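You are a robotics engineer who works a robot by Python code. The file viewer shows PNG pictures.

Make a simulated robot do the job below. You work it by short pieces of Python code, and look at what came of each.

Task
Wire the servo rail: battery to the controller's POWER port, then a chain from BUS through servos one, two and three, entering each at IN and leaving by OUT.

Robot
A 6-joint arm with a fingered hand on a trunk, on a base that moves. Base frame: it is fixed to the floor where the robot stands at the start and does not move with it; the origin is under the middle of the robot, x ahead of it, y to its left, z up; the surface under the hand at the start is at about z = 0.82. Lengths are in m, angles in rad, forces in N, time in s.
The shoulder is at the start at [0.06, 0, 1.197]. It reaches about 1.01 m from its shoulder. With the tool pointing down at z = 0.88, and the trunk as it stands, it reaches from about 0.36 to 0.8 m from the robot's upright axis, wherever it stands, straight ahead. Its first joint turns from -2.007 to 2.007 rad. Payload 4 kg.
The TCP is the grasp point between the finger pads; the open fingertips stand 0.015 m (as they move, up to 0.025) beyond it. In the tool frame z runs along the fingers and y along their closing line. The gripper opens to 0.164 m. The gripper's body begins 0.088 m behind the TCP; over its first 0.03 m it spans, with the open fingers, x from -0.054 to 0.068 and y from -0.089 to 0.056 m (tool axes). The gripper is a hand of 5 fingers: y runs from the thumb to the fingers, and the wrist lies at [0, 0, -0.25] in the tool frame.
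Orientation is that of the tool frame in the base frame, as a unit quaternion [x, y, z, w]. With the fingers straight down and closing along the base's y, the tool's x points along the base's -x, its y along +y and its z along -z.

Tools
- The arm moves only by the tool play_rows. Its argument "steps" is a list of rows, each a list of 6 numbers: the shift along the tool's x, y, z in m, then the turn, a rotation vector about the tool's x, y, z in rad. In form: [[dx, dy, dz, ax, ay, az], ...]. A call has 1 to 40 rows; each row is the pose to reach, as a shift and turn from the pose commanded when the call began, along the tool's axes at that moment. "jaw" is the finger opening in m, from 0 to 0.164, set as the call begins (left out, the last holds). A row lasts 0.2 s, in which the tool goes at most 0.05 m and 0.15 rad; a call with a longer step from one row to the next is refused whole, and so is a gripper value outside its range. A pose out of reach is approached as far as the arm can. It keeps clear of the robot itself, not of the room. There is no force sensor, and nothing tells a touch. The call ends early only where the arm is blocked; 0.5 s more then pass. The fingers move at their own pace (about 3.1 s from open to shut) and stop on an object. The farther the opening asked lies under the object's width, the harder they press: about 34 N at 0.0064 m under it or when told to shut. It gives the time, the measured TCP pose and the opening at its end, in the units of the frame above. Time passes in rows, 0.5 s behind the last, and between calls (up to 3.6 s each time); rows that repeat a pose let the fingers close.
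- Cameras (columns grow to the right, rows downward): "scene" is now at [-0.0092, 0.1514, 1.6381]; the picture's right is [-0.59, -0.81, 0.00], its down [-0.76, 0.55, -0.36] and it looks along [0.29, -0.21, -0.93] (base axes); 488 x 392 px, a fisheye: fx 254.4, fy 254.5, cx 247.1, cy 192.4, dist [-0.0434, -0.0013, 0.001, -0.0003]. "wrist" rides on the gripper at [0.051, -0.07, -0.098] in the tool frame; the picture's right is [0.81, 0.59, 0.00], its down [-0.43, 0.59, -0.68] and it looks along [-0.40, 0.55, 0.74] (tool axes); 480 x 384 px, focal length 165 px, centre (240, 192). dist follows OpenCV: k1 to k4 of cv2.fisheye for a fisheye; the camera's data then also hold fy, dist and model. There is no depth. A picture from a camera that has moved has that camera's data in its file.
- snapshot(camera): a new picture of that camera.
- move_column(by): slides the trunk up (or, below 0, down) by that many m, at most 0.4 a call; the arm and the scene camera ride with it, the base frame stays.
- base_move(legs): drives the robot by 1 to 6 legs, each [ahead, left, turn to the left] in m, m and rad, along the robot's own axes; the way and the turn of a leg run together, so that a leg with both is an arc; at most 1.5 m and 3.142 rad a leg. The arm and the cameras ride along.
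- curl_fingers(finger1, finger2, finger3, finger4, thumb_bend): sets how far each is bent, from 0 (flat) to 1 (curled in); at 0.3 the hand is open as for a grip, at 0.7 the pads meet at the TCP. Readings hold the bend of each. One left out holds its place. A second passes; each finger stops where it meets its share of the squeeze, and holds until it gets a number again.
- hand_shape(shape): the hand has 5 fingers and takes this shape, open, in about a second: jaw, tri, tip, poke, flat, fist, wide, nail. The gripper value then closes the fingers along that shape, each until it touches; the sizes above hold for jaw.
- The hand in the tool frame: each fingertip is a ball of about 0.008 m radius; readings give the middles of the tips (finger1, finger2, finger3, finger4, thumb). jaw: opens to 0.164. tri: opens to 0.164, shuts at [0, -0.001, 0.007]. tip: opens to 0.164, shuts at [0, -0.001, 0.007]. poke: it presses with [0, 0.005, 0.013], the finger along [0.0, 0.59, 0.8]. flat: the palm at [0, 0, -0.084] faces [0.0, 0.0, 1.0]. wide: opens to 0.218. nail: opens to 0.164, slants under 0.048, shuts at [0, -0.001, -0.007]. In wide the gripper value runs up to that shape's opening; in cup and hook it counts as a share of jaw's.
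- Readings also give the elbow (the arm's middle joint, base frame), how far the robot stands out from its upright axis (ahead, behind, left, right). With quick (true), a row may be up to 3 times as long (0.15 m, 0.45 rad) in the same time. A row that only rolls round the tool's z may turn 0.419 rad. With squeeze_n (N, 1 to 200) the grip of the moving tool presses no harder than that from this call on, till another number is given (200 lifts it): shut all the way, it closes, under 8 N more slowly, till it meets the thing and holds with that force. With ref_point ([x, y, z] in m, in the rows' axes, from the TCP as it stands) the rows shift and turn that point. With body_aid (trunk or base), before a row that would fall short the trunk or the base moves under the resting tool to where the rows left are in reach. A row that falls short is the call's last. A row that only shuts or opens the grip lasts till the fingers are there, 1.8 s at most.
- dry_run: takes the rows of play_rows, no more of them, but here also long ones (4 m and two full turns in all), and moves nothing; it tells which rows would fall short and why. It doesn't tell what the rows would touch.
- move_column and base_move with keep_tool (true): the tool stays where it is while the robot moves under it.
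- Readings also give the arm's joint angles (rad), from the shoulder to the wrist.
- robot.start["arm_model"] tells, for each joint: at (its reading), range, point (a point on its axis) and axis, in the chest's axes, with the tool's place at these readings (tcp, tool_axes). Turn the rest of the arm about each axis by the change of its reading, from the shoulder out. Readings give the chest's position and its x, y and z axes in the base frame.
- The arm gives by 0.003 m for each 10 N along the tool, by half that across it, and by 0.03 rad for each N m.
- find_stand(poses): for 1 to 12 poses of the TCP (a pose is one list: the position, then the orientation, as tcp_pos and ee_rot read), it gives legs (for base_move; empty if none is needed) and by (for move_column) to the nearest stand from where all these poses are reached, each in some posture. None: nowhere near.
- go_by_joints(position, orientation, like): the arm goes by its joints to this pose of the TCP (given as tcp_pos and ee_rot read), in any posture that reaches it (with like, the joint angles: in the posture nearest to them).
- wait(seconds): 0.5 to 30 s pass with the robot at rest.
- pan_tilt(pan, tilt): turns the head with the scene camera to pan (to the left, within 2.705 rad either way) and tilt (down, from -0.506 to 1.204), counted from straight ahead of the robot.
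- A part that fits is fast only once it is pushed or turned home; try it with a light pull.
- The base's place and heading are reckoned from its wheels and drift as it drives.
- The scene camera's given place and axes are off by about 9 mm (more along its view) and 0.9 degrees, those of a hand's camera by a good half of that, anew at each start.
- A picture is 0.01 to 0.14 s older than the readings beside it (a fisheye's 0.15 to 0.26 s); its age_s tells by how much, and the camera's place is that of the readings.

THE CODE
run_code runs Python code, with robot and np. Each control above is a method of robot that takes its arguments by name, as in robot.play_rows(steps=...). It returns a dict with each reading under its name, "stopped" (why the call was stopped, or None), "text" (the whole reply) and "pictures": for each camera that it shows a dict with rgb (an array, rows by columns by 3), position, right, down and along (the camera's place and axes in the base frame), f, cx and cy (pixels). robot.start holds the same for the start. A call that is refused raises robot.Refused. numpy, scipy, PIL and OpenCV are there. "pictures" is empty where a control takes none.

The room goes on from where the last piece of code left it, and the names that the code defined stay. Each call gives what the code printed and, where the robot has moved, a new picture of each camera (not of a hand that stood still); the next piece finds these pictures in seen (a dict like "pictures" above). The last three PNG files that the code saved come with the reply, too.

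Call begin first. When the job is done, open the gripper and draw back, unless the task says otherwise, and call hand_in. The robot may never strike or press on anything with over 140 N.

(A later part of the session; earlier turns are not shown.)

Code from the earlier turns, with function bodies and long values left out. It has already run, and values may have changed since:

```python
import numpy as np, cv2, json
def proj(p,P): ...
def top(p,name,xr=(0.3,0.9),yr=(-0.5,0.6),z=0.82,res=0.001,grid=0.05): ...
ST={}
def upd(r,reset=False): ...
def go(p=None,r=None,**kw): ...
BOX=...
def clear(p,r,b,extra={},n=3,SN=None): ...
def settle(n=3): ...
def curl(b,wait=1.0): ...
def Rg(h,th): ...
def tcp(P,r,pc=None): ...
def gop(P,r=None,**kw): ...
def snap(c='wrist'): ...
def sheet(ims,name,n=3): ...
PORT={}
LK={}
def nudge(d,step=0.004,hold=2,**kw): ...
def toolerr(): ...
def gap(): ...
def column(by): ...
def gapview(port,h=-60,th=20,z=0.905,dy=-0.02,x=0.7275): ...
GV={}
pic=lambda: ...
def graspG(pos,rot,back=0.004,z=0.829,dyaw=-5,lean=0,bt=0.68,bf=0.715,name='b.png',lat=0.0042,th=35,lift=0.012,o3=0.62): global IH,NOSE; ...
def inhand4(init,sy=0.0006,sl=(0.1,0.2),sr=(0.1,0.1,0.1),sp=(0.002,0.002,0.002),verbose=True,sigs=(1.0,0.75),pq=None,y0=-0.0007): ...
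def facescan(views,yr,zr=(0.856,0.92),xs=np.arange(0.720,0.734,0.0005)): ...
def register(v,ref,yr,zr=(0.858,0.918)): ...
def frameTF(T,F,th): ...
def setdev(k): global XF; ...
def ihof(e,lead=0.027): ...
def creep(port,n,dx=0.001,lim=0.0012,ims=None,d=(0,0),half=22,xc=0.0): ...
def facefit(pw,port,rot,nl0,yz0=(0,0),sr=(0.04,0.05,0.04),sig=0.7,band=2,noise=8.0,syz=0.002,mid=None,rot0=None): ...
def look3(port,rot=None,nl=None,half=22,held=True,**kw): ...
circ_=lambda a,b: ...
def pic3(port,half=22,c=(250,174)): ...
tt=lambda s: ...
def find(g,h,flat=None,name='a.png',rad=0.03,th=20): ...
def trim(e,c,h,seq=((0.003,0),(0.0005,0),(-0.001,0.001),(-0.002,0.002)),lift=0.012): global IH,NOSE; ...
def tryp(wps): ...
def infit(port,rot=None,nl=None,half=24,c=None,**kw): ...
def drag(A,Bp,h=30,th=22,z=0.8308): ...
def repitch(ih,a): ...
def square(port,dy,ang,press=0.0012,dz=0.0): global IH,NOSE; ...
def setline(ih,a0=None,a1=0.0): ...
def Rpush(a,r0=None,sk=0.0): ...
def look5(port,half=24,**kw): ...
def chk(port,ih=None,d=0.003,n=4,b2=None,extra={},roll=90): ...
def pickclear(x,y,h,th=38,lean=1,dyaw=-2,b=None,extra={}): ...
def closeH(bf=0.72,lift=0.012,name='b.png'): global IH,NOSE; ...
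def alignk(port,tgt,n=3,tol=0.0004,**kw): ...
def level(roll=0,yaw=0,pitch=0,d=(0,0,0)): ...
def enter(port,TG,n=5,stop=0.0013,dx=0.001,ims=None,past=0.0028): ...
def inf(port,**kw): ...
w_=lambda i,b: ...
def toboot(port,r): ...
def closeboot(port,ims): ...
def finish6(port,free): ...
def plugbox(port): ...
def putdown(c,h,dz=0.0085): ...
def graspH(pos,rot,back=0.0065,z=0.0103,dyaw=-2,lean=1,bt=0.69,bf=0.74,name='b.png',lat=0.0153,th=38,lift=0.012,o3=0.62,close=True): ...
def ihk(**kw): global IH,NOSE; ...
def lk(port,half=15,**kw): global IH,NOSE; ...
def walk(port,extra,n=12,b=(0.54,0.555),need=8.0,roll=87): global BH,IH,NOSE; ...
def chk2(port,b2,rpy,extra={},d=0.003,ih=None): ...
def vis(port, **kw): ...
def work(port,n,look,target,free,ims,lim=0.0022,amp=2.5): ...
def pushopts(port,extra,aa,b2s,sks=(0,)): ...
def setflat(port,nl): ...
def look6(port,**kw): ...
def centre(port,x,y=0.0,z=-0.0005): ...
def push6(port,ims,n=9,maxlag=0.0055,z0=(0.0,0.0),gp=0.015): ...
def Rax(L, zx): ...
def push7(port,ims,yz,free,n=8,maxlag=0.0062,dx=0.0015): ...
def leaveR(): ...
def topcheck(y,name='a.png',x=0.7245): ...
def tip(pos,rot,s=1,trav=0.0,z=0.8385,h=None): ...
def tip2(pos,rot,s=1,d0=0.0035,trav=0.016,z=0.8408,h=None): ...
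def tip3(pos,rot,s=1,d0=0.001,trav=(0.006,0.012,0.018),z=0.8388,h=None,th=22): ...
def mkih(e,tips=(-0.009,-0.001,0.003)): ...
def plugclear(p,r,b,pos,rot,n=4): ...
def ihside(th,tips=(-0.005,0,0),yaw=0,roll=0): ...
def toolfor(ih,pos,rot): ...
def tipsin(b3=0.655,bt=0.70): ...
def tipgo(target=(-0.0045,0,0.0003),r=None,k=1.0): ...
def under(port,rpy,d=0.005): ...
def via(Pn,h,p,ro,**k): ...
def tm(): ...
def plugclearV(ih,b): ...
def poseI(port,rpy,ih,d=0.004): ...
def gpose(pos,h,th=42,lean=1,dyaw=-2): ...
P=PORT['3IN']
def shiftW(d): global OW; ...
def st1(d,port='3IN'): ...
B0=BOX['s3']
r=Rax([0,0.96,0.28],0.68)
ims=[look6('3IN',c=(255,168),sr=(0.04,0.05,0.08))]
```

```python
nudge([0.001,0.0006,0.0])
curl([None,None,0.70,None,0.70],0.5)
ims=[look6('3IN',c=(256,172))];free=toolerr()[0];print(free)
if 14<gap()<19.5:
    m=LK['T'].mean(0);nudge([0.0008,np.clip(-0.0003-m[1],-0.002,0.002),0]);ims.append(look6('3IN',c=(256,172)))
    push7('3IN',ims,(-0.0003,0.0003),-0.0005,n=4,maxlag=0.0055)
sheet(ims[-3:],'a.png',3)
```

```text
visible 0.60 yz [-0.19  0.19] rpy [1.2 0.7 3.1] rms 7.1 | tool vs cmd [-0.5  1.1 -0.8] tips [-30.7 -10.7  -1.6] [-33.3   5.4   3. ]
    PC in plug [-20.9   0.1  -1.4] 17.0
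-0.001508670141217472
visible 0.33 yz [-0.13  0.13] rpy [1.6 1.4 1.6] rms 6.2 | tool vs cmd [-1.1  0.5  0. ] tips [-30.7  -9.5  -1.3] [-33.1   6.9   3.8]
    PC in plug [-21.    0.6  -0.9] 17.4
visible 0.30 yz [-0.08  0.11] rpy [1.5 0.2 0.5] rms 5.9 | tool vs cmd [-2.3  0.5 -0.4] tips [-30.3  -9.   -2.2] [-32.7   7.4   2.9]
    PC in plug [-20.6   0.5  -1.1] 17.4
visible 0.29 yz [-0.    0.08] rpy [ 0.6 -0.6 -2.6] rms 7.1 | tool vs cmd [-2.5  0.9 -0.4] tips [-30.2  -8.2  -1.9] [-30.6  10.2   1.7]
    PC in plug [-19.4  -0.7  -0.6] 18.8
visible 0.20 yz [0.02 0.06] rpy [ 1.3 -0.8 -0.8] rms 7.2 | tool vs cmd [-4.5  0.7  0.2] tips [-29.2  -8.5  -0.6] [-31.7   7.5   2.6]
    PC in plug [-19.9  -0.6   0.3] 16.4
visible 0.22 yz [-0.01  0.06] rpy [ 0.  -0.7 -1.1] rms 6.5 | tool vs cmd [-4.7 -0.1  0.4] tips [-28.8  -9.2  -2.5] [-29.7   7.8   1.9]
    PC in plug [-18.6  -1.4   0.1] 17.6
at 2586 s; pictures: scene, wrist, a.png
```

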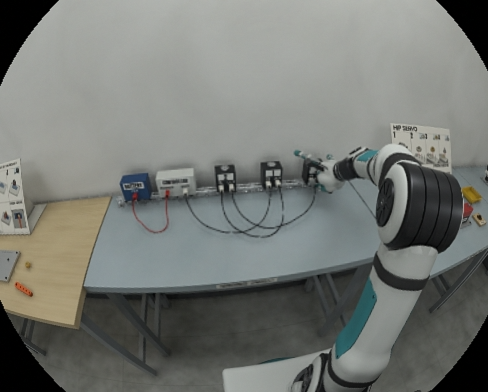

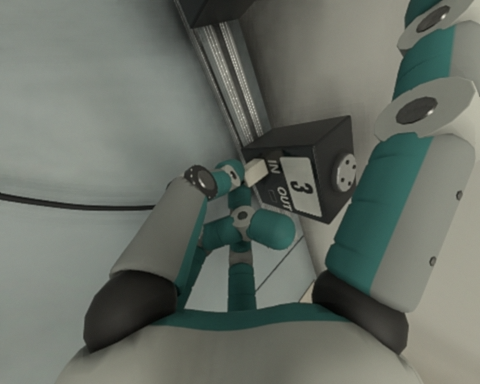

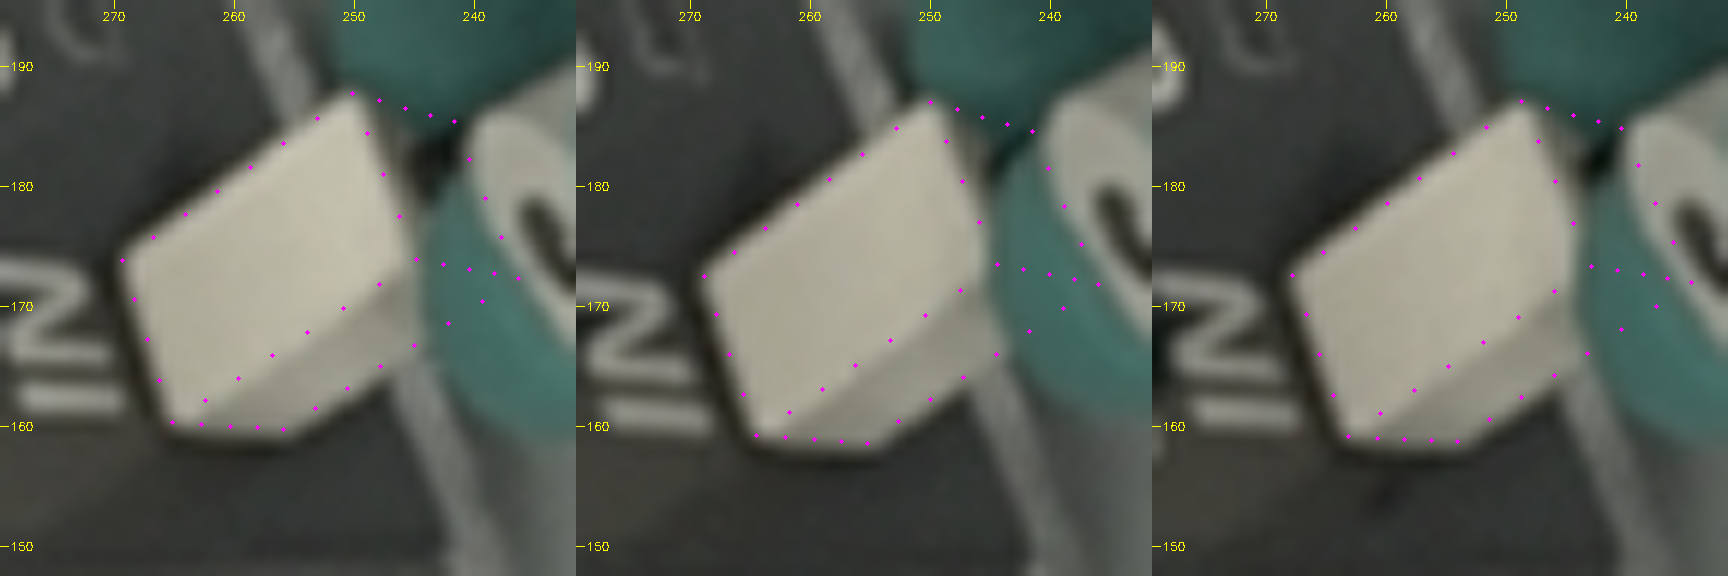

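```python
ims=[]
nudge([-0.0045,0,0],step=0.003);ims.append(look6('3IN',c=(256,172)))
nudge([-0.0015,0,0]);ims.append(look6('3IN',c=(256,172)))
nudge([-0.0015,0,0]);ims.append(look6('3IN',c=(256,172)))
sheet(ims,'a.png',3)
```

```text
visible 0.00 yz [-0.05  0.09] rpy [ 0.3 -0.1 -0.1] rms 6.4 | tool vs cmd [-1.6  0.6 -0.1] tips [-29.3  -8.9  -1.9] [-30.9   7.2   2.6]
    PC in plug [-20.3  -0.1  -0.7] 16.7
visible -0.01 yz [-0.03  0.1 ] rpy [ 0.4 -0.3  0.1] rms 6.5 | tool vs cmd [-1.1  1.  -0.2] tips [-29.   -9.2  -1.3] [-31.8   7.5   2.5]
    PC in plug [-21.2   0.3  -0.8] 17.4
visible 0.04 yz [0.02 0.05] rpy [ 0.  -0.5 -1.6] rms 5.7 | tool vs cmd [-0.1  0.8  0.2] tips [-34.   -7.2  -2. ] [-33.9   9.    2.1]
    PC in plug [-21.7  -0.9  -0.1] 16.8
at 2589 s; pictures: scene, wrist, a.png
```

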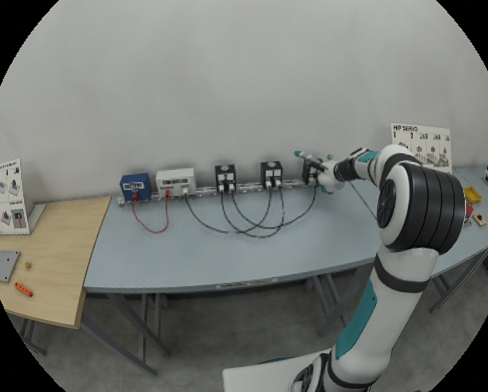

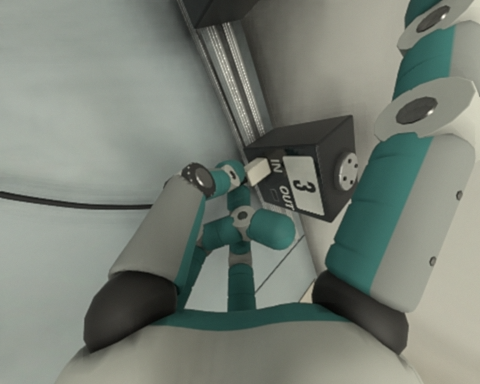

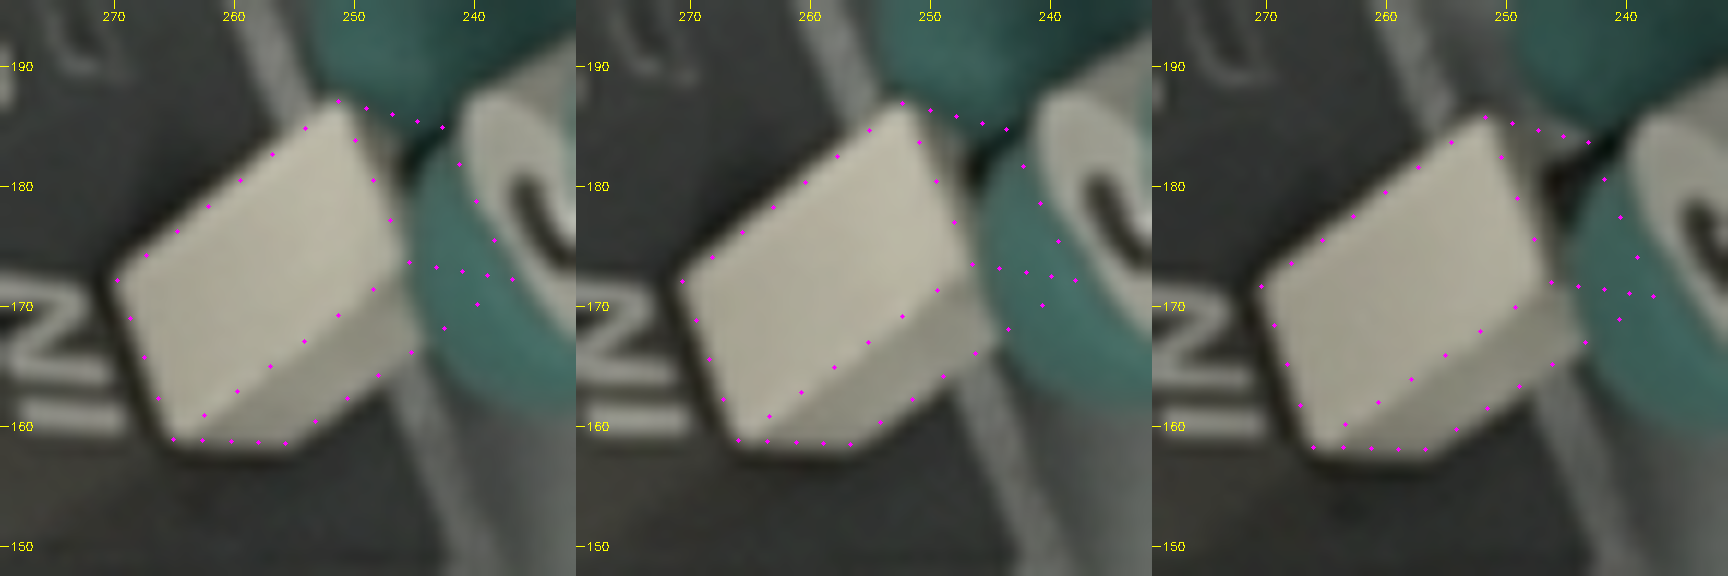

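```python
curl([None,None,0.6,None,0.655],0)
nudge([-0.008,0,0.006],step=0.005,hold=0)
nudge([-0.03,0,0.05],step=0.015,hold=0)
nudge([-0.03,0,0.02],step=0.015,hold=0)
curl([None,0.61,None,None,None],0.5)
topcheck(-0.305,'a.png',x=0.7215)
topcheck(-0.152,'b.png',x=0.722)
topcheck(0.007,'c.png',x=0.7235)
```

```text
mid cam [ 0.721  -0.3231  1.0183]
mid cam [ 0.7205 -0.1715  1.0191]
mid cam [ 0.7207 -0.0131  1.0188]
at 2604 s; pictures: scene, wrist, a.png, b.png, c.png
```

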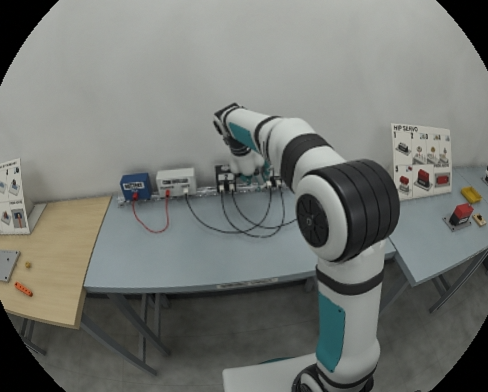

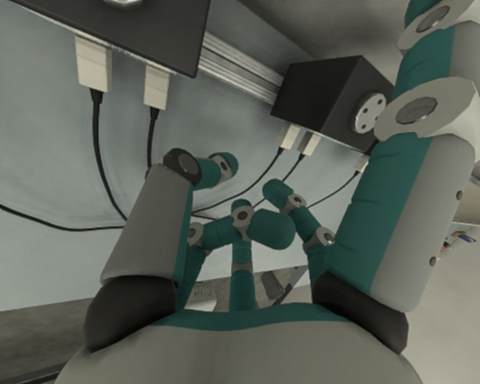

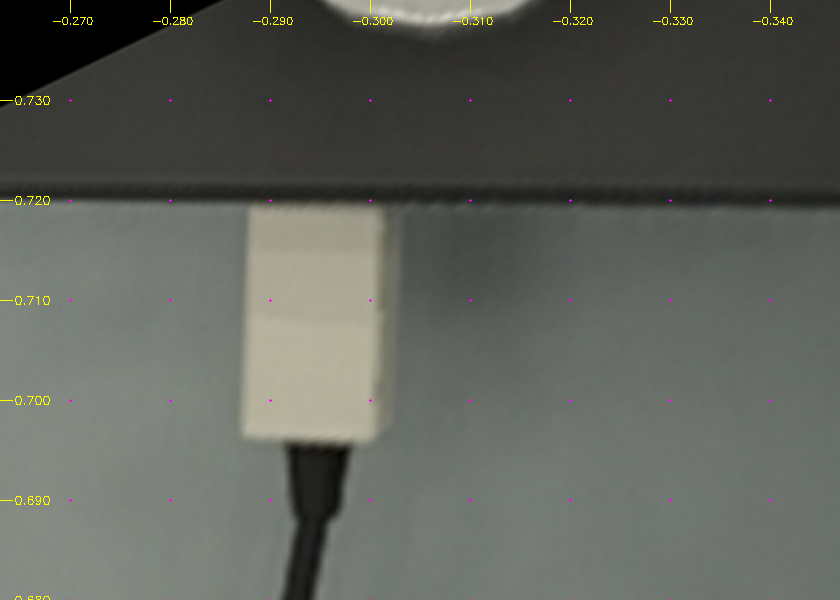

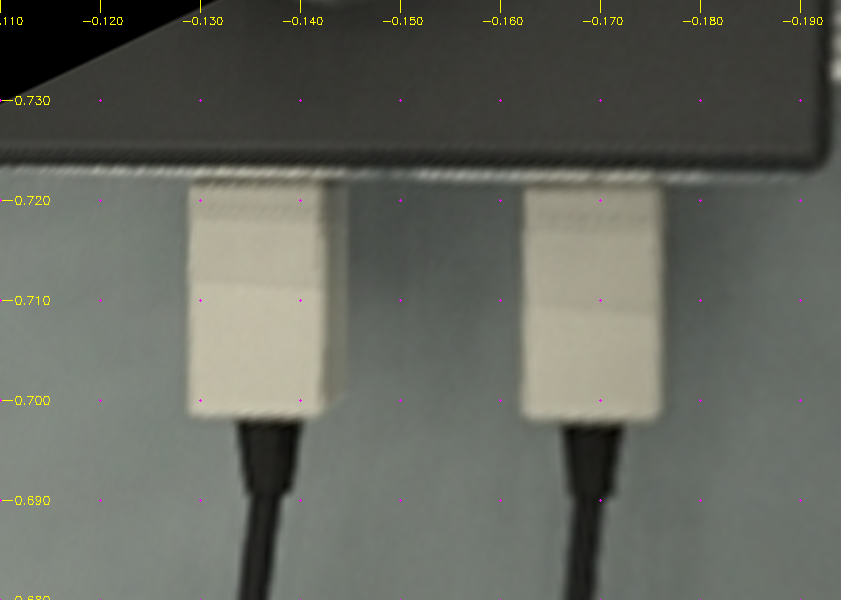

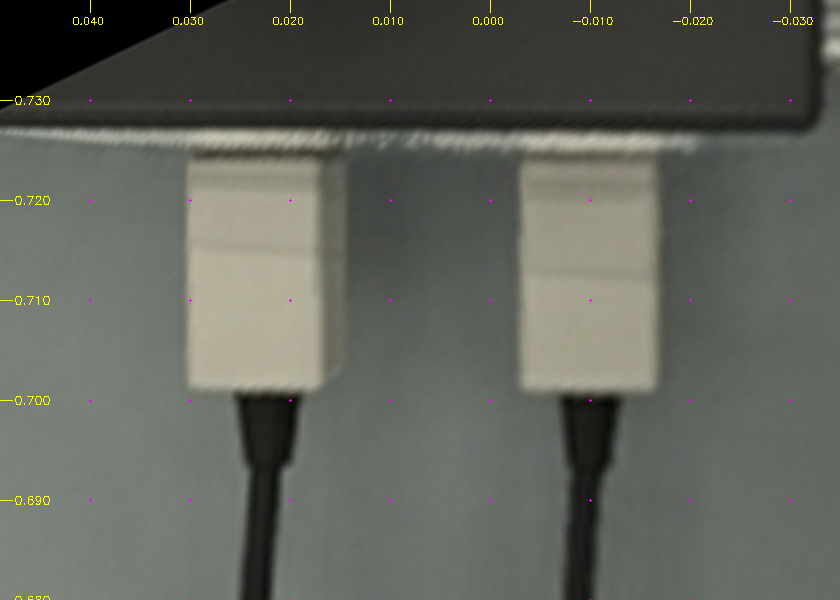

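```python
def depthview(yc,ports,x,z=0.895):
    PORT['mid']=np.array([0.725,yc,0.869]);gop([0.63,yc-0.045,0.96],Rg(-30,20),quiet=True);gapview('mid',h=-50,th=22,x=x,z=z);w=GV['mid'];del PORT['mid']
    return w
def edge(w,y,z,x0,x1,hw=0.004,sign=1):
    from scipy.ndimage import map_coordinates,gaussian_filter1d
    xs=np.arange(x0,x1,0.00005);g=w['rgb'].astype(float).mean(2);pr=0
    for yy in np.linspace(y-hw,y+hw,15):
        uv=proj(w,np.c_[xs,xs*0+yy,xs*0+z]);pr=pr+map_coordinates(g,[uv[:,1],uv[:,0]],order=3)
    d=gaussian_filter1d(pr,3,order=1)*sign;d=np.clip(d-0.5*d.max(),0,None);return (xs*d).sum()/d.sum()
def depths(w,ys,xf,ztop=0.926):
    for y in ys:
        rear=np.mean([edge(w,y+s*0.0047,0.875,xf-0.028,xf-0.02,hw=0.0006) for s in(-1,1)]);front=edge(w,y,0.875,xf-0.003,xf+0.0005,sign=-1)
        yt=w['position'][1]+(y-w['position'][1])*(w['position'][2]-ztop)/(w['position'][2]-0.875)
        t=edge(w,yt,ztop,xf-0.002,xf+0.003,hw=0.002,sign=-1)
        print('y %.3f rear %.2f front %.2f servo edge %.2f  edge-rear %.2f'%(y,rear*1e3,front*1e3,t*1e3,(t-rear)*1e3))
WV={}
WV['s2']=depthview(0.007,None,0.7262,z=0.91);depths(WV['s2'],(0.0238,-0.0098),0.725)
top(WV['s2'],'a.png',xr=(0.695,0.735),yr=(-0.025,0.04),z=0.875,res=0.00006,grid=0.01)
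```

```text
mid cam [ 0.7232 -0.0136  1.0189]
y 0.024 rear 701.35 front 724.24 servo edge 725.26  edge-rear 23.91
y -0.010 rear 701.23 front 723.90 servo edge 725.08  edge-rear 23.85
at 2607 s; pictures: scene, wrist, a.png
```

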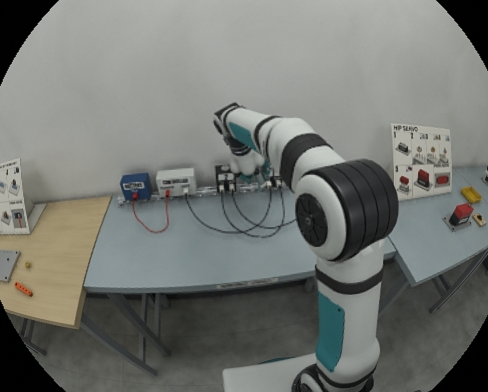

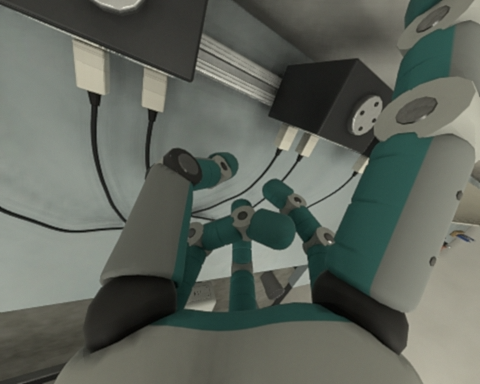

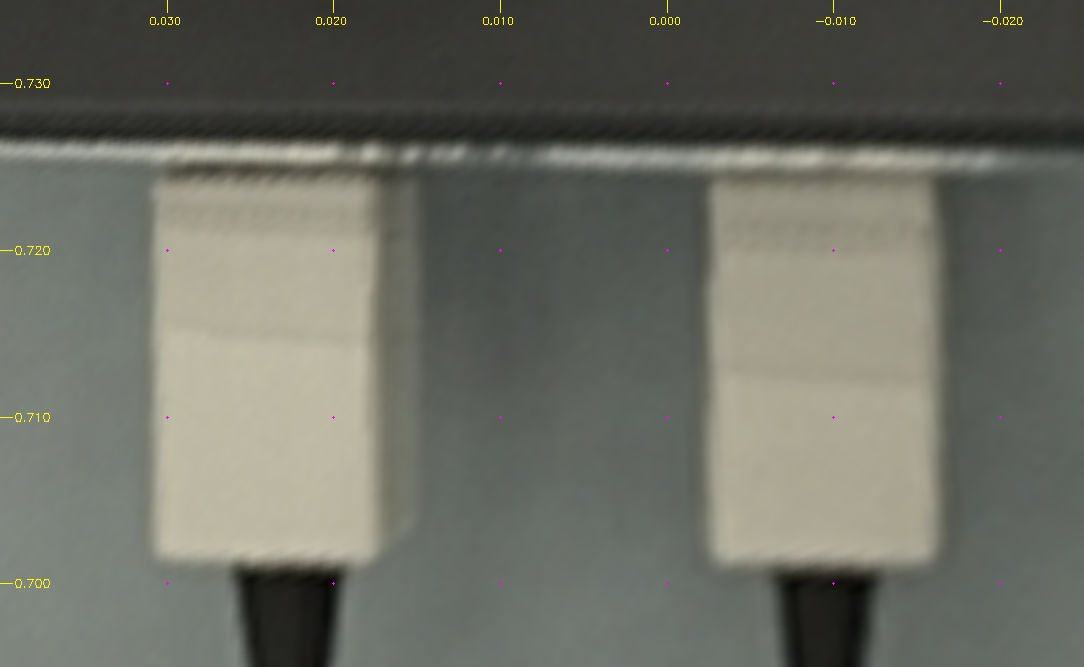

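```python
WV['s1']=depthview(-0.152,None,0.7228,z=0.91);depths(WV['s1'],(-0.1357,-0.1693),0.7223)
WV['s3']=depthview(-0.305,None,0.7195,z=0.91);depths(WV['s3'],(-0.2945,),0.7198)
gop([0.63,-0.35,0.97],Rg(-30,20),quiet=True)
gop([0.6,-0.1,0.98],Rg(-30,20),quiet=True)
r_=robot.base_move(legs=[[0,0.2,0]]);print(r_['stopped'],r_['robot x, y, heading']);upd(r_,True);settle()
topcheck(0.178,'a.png',x=0.727)
top(GV['mid'],'a.png',xr=(0.68,0.745),yr=(0.12,0.235),z=0.875,res=0.0001,grid=0.01)
```

```text
mid cam [ 0.7221 -0.1734  1.0184]
y -0.136 rear 698.80 front 721.81 servo edge 722.40  edge-rear 23.60
y -0.169 rear 698.65 front 721.40 servo edge 722.48  edge-rear 23.83
mid cam [ 0.7185 -0.3242  1.0167]
y -0.294 rear 696.08 front 719.19 servo edge 720.27  edge-rear 24.19
None [0.1191, -0.0613, 0.298]
mid cam [0.7252 0.1588 1.02  ]
at 2622 s; pictures: scene, wrist, a.png
```

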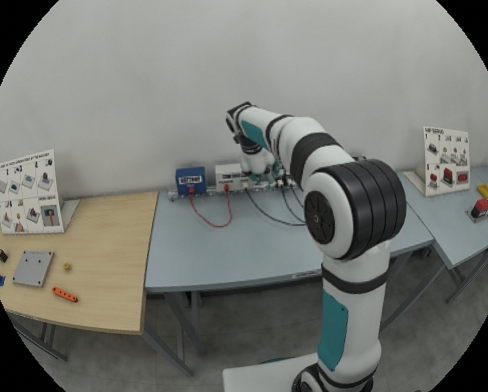

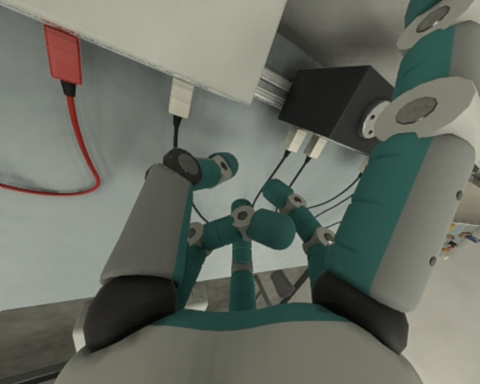

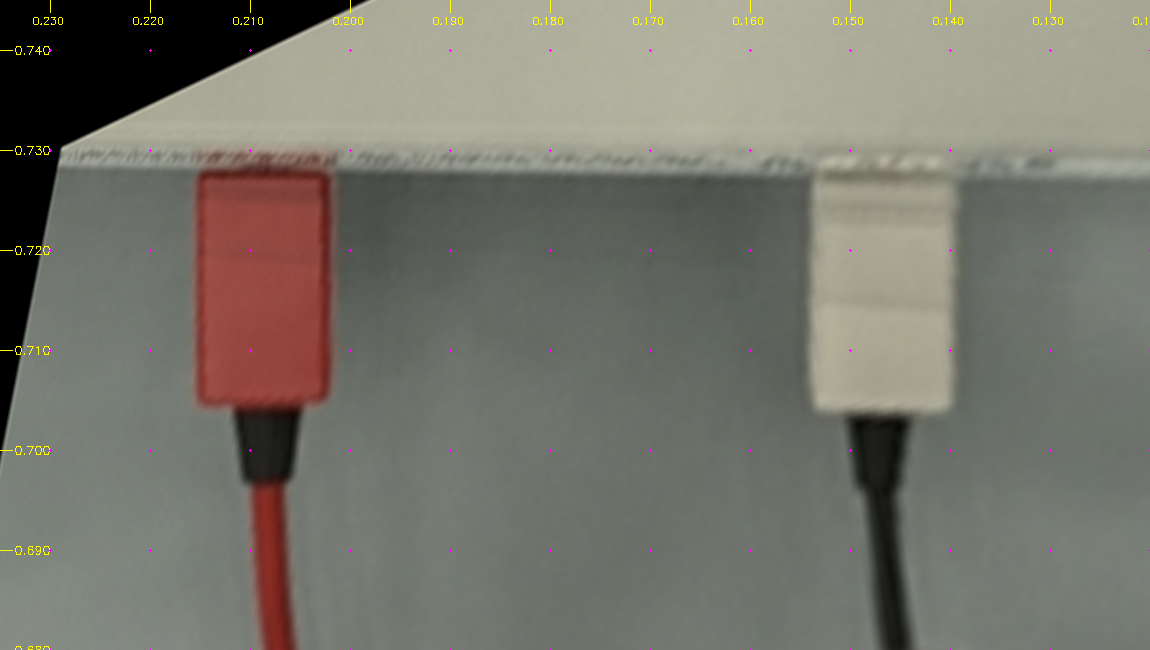

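```python
topcheck(0.327,'a.png',x=0.729)
top(WV['s3'],'b.png',xr=(0.69,0.73),yr=(-0.32,-0.27),z=0.875,res=0.00007,grid=0.01)
```

```text
mid cam [0.7276 0.3074 1.0185]
at 2625 s; pictures: scene, wrist, a.png, b.png
```

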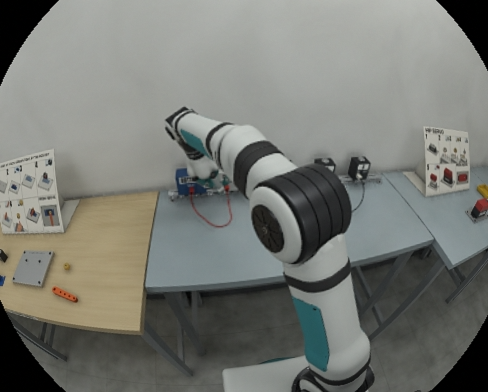

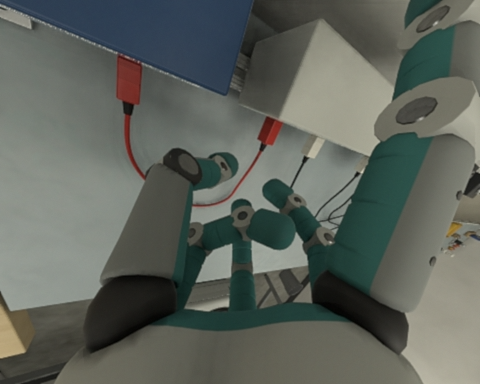

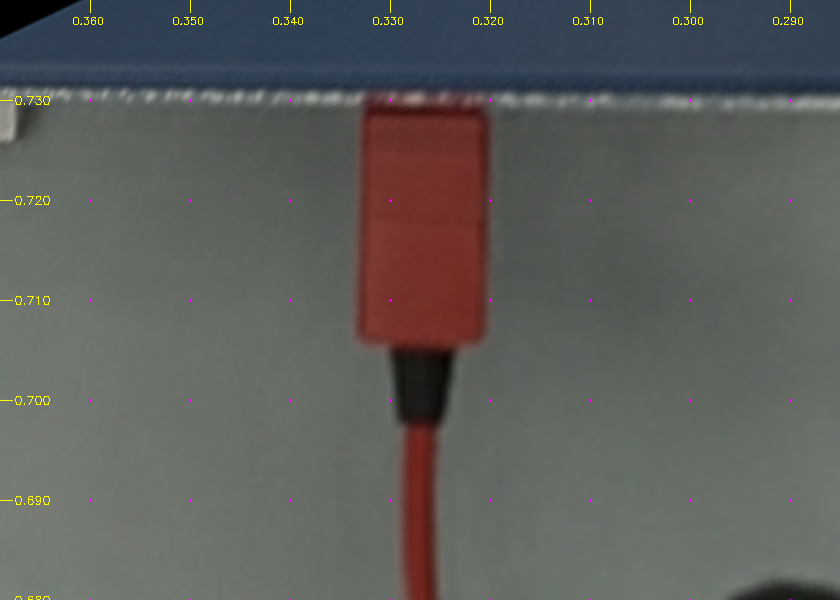

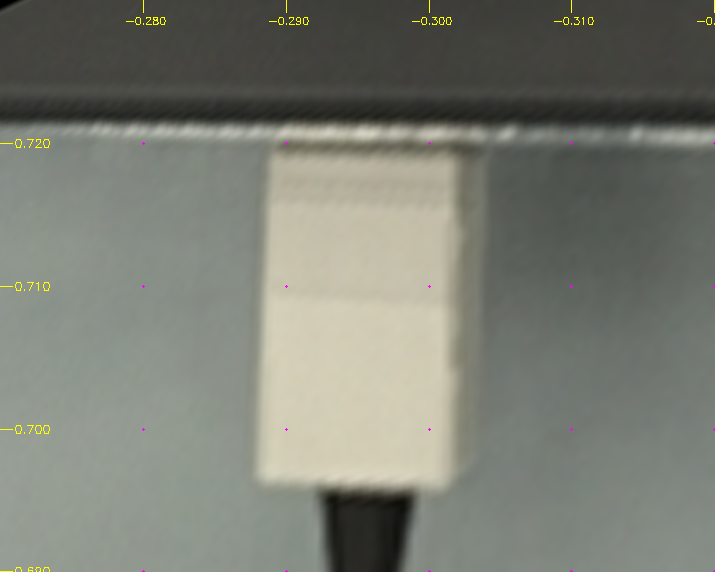

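```python
gop([0.62,0.28,0.98],Rg(-30,20),quiet=True)
column(0.12)
gop([0.56,-0.05,1.06],Rg(0,25),quiet=True,hold=2)
w=snap();top(w,'a.png',xr=(0.45,0.8),yr=(-0.38,0.4),z=0.85,res=0.0006,grid=0)
gop([0.48,-0.3,1.1],Rg(-30,10),quiet=True)
r_=upd(robot.hand_shape(shape='jaw'));upd(robot.wait(seconds=3))
print(ST['r']['gripper_width'],ST['r']['bend'],ST['p'])
s=snap('scene');top(s,'b.png',xr=(0.42,0.82),yr=(-0.42,0.42),z=0.86,res=0.0006,grid=0)
```

```text
chest [0.1175, -0.057, 0.9986] []
t 2629.4 p [0.6223 0.2793 0.9878] err [0.0014 0.0003 0.    ] rerr [0. 0. 0.] w 0.0999 stop None J [-0.475, 0.321, 0.0, 1.585, -0.33, 1.061, 2.388]
0.1631 [0.3, 0.3, 0.3, 0.3, 0.29] [ 0.4865 -0.3001  1.1069]
at 2640 s; pictures: scene, wrist, a.png, b.png
```

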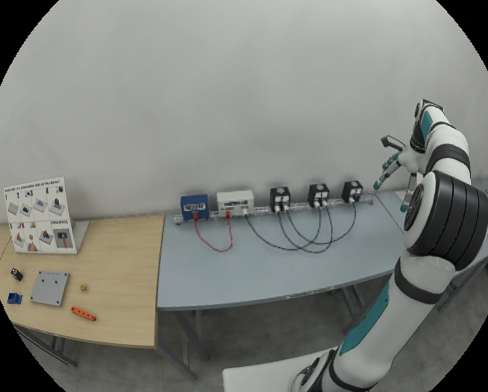

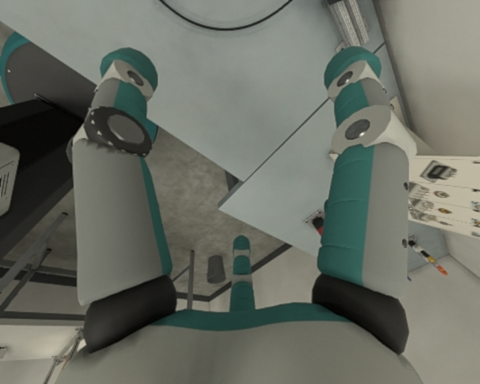

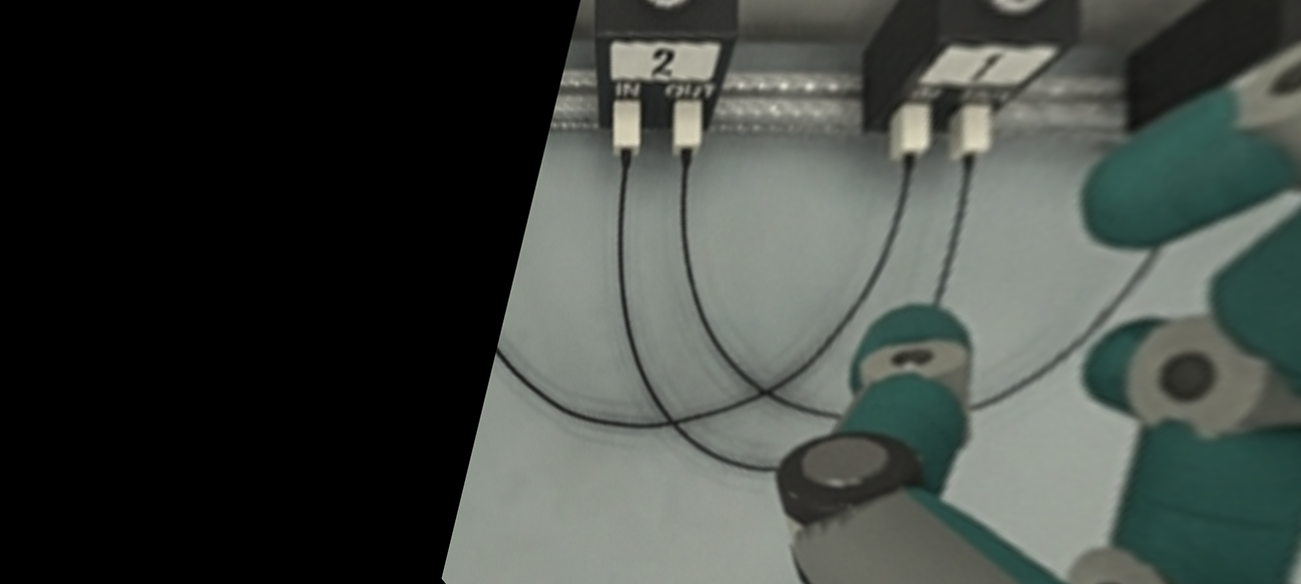

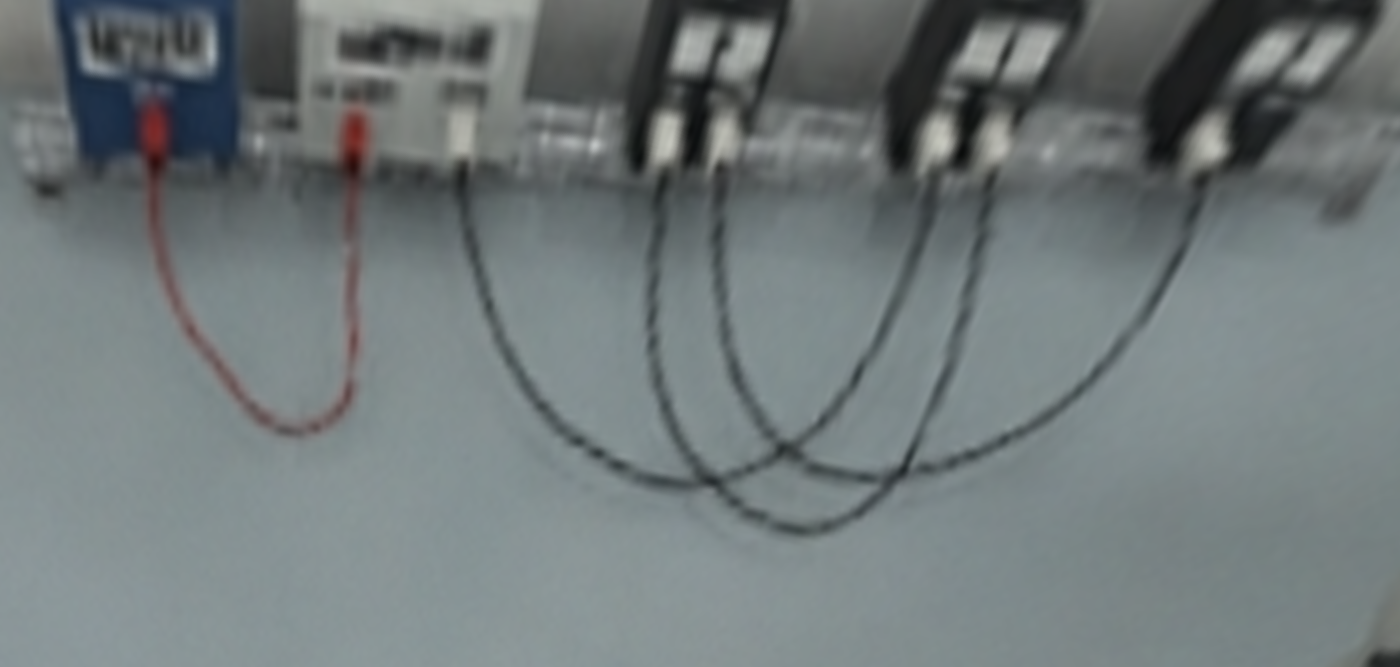

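Request:
hand_in()

```text
Handed in.
```

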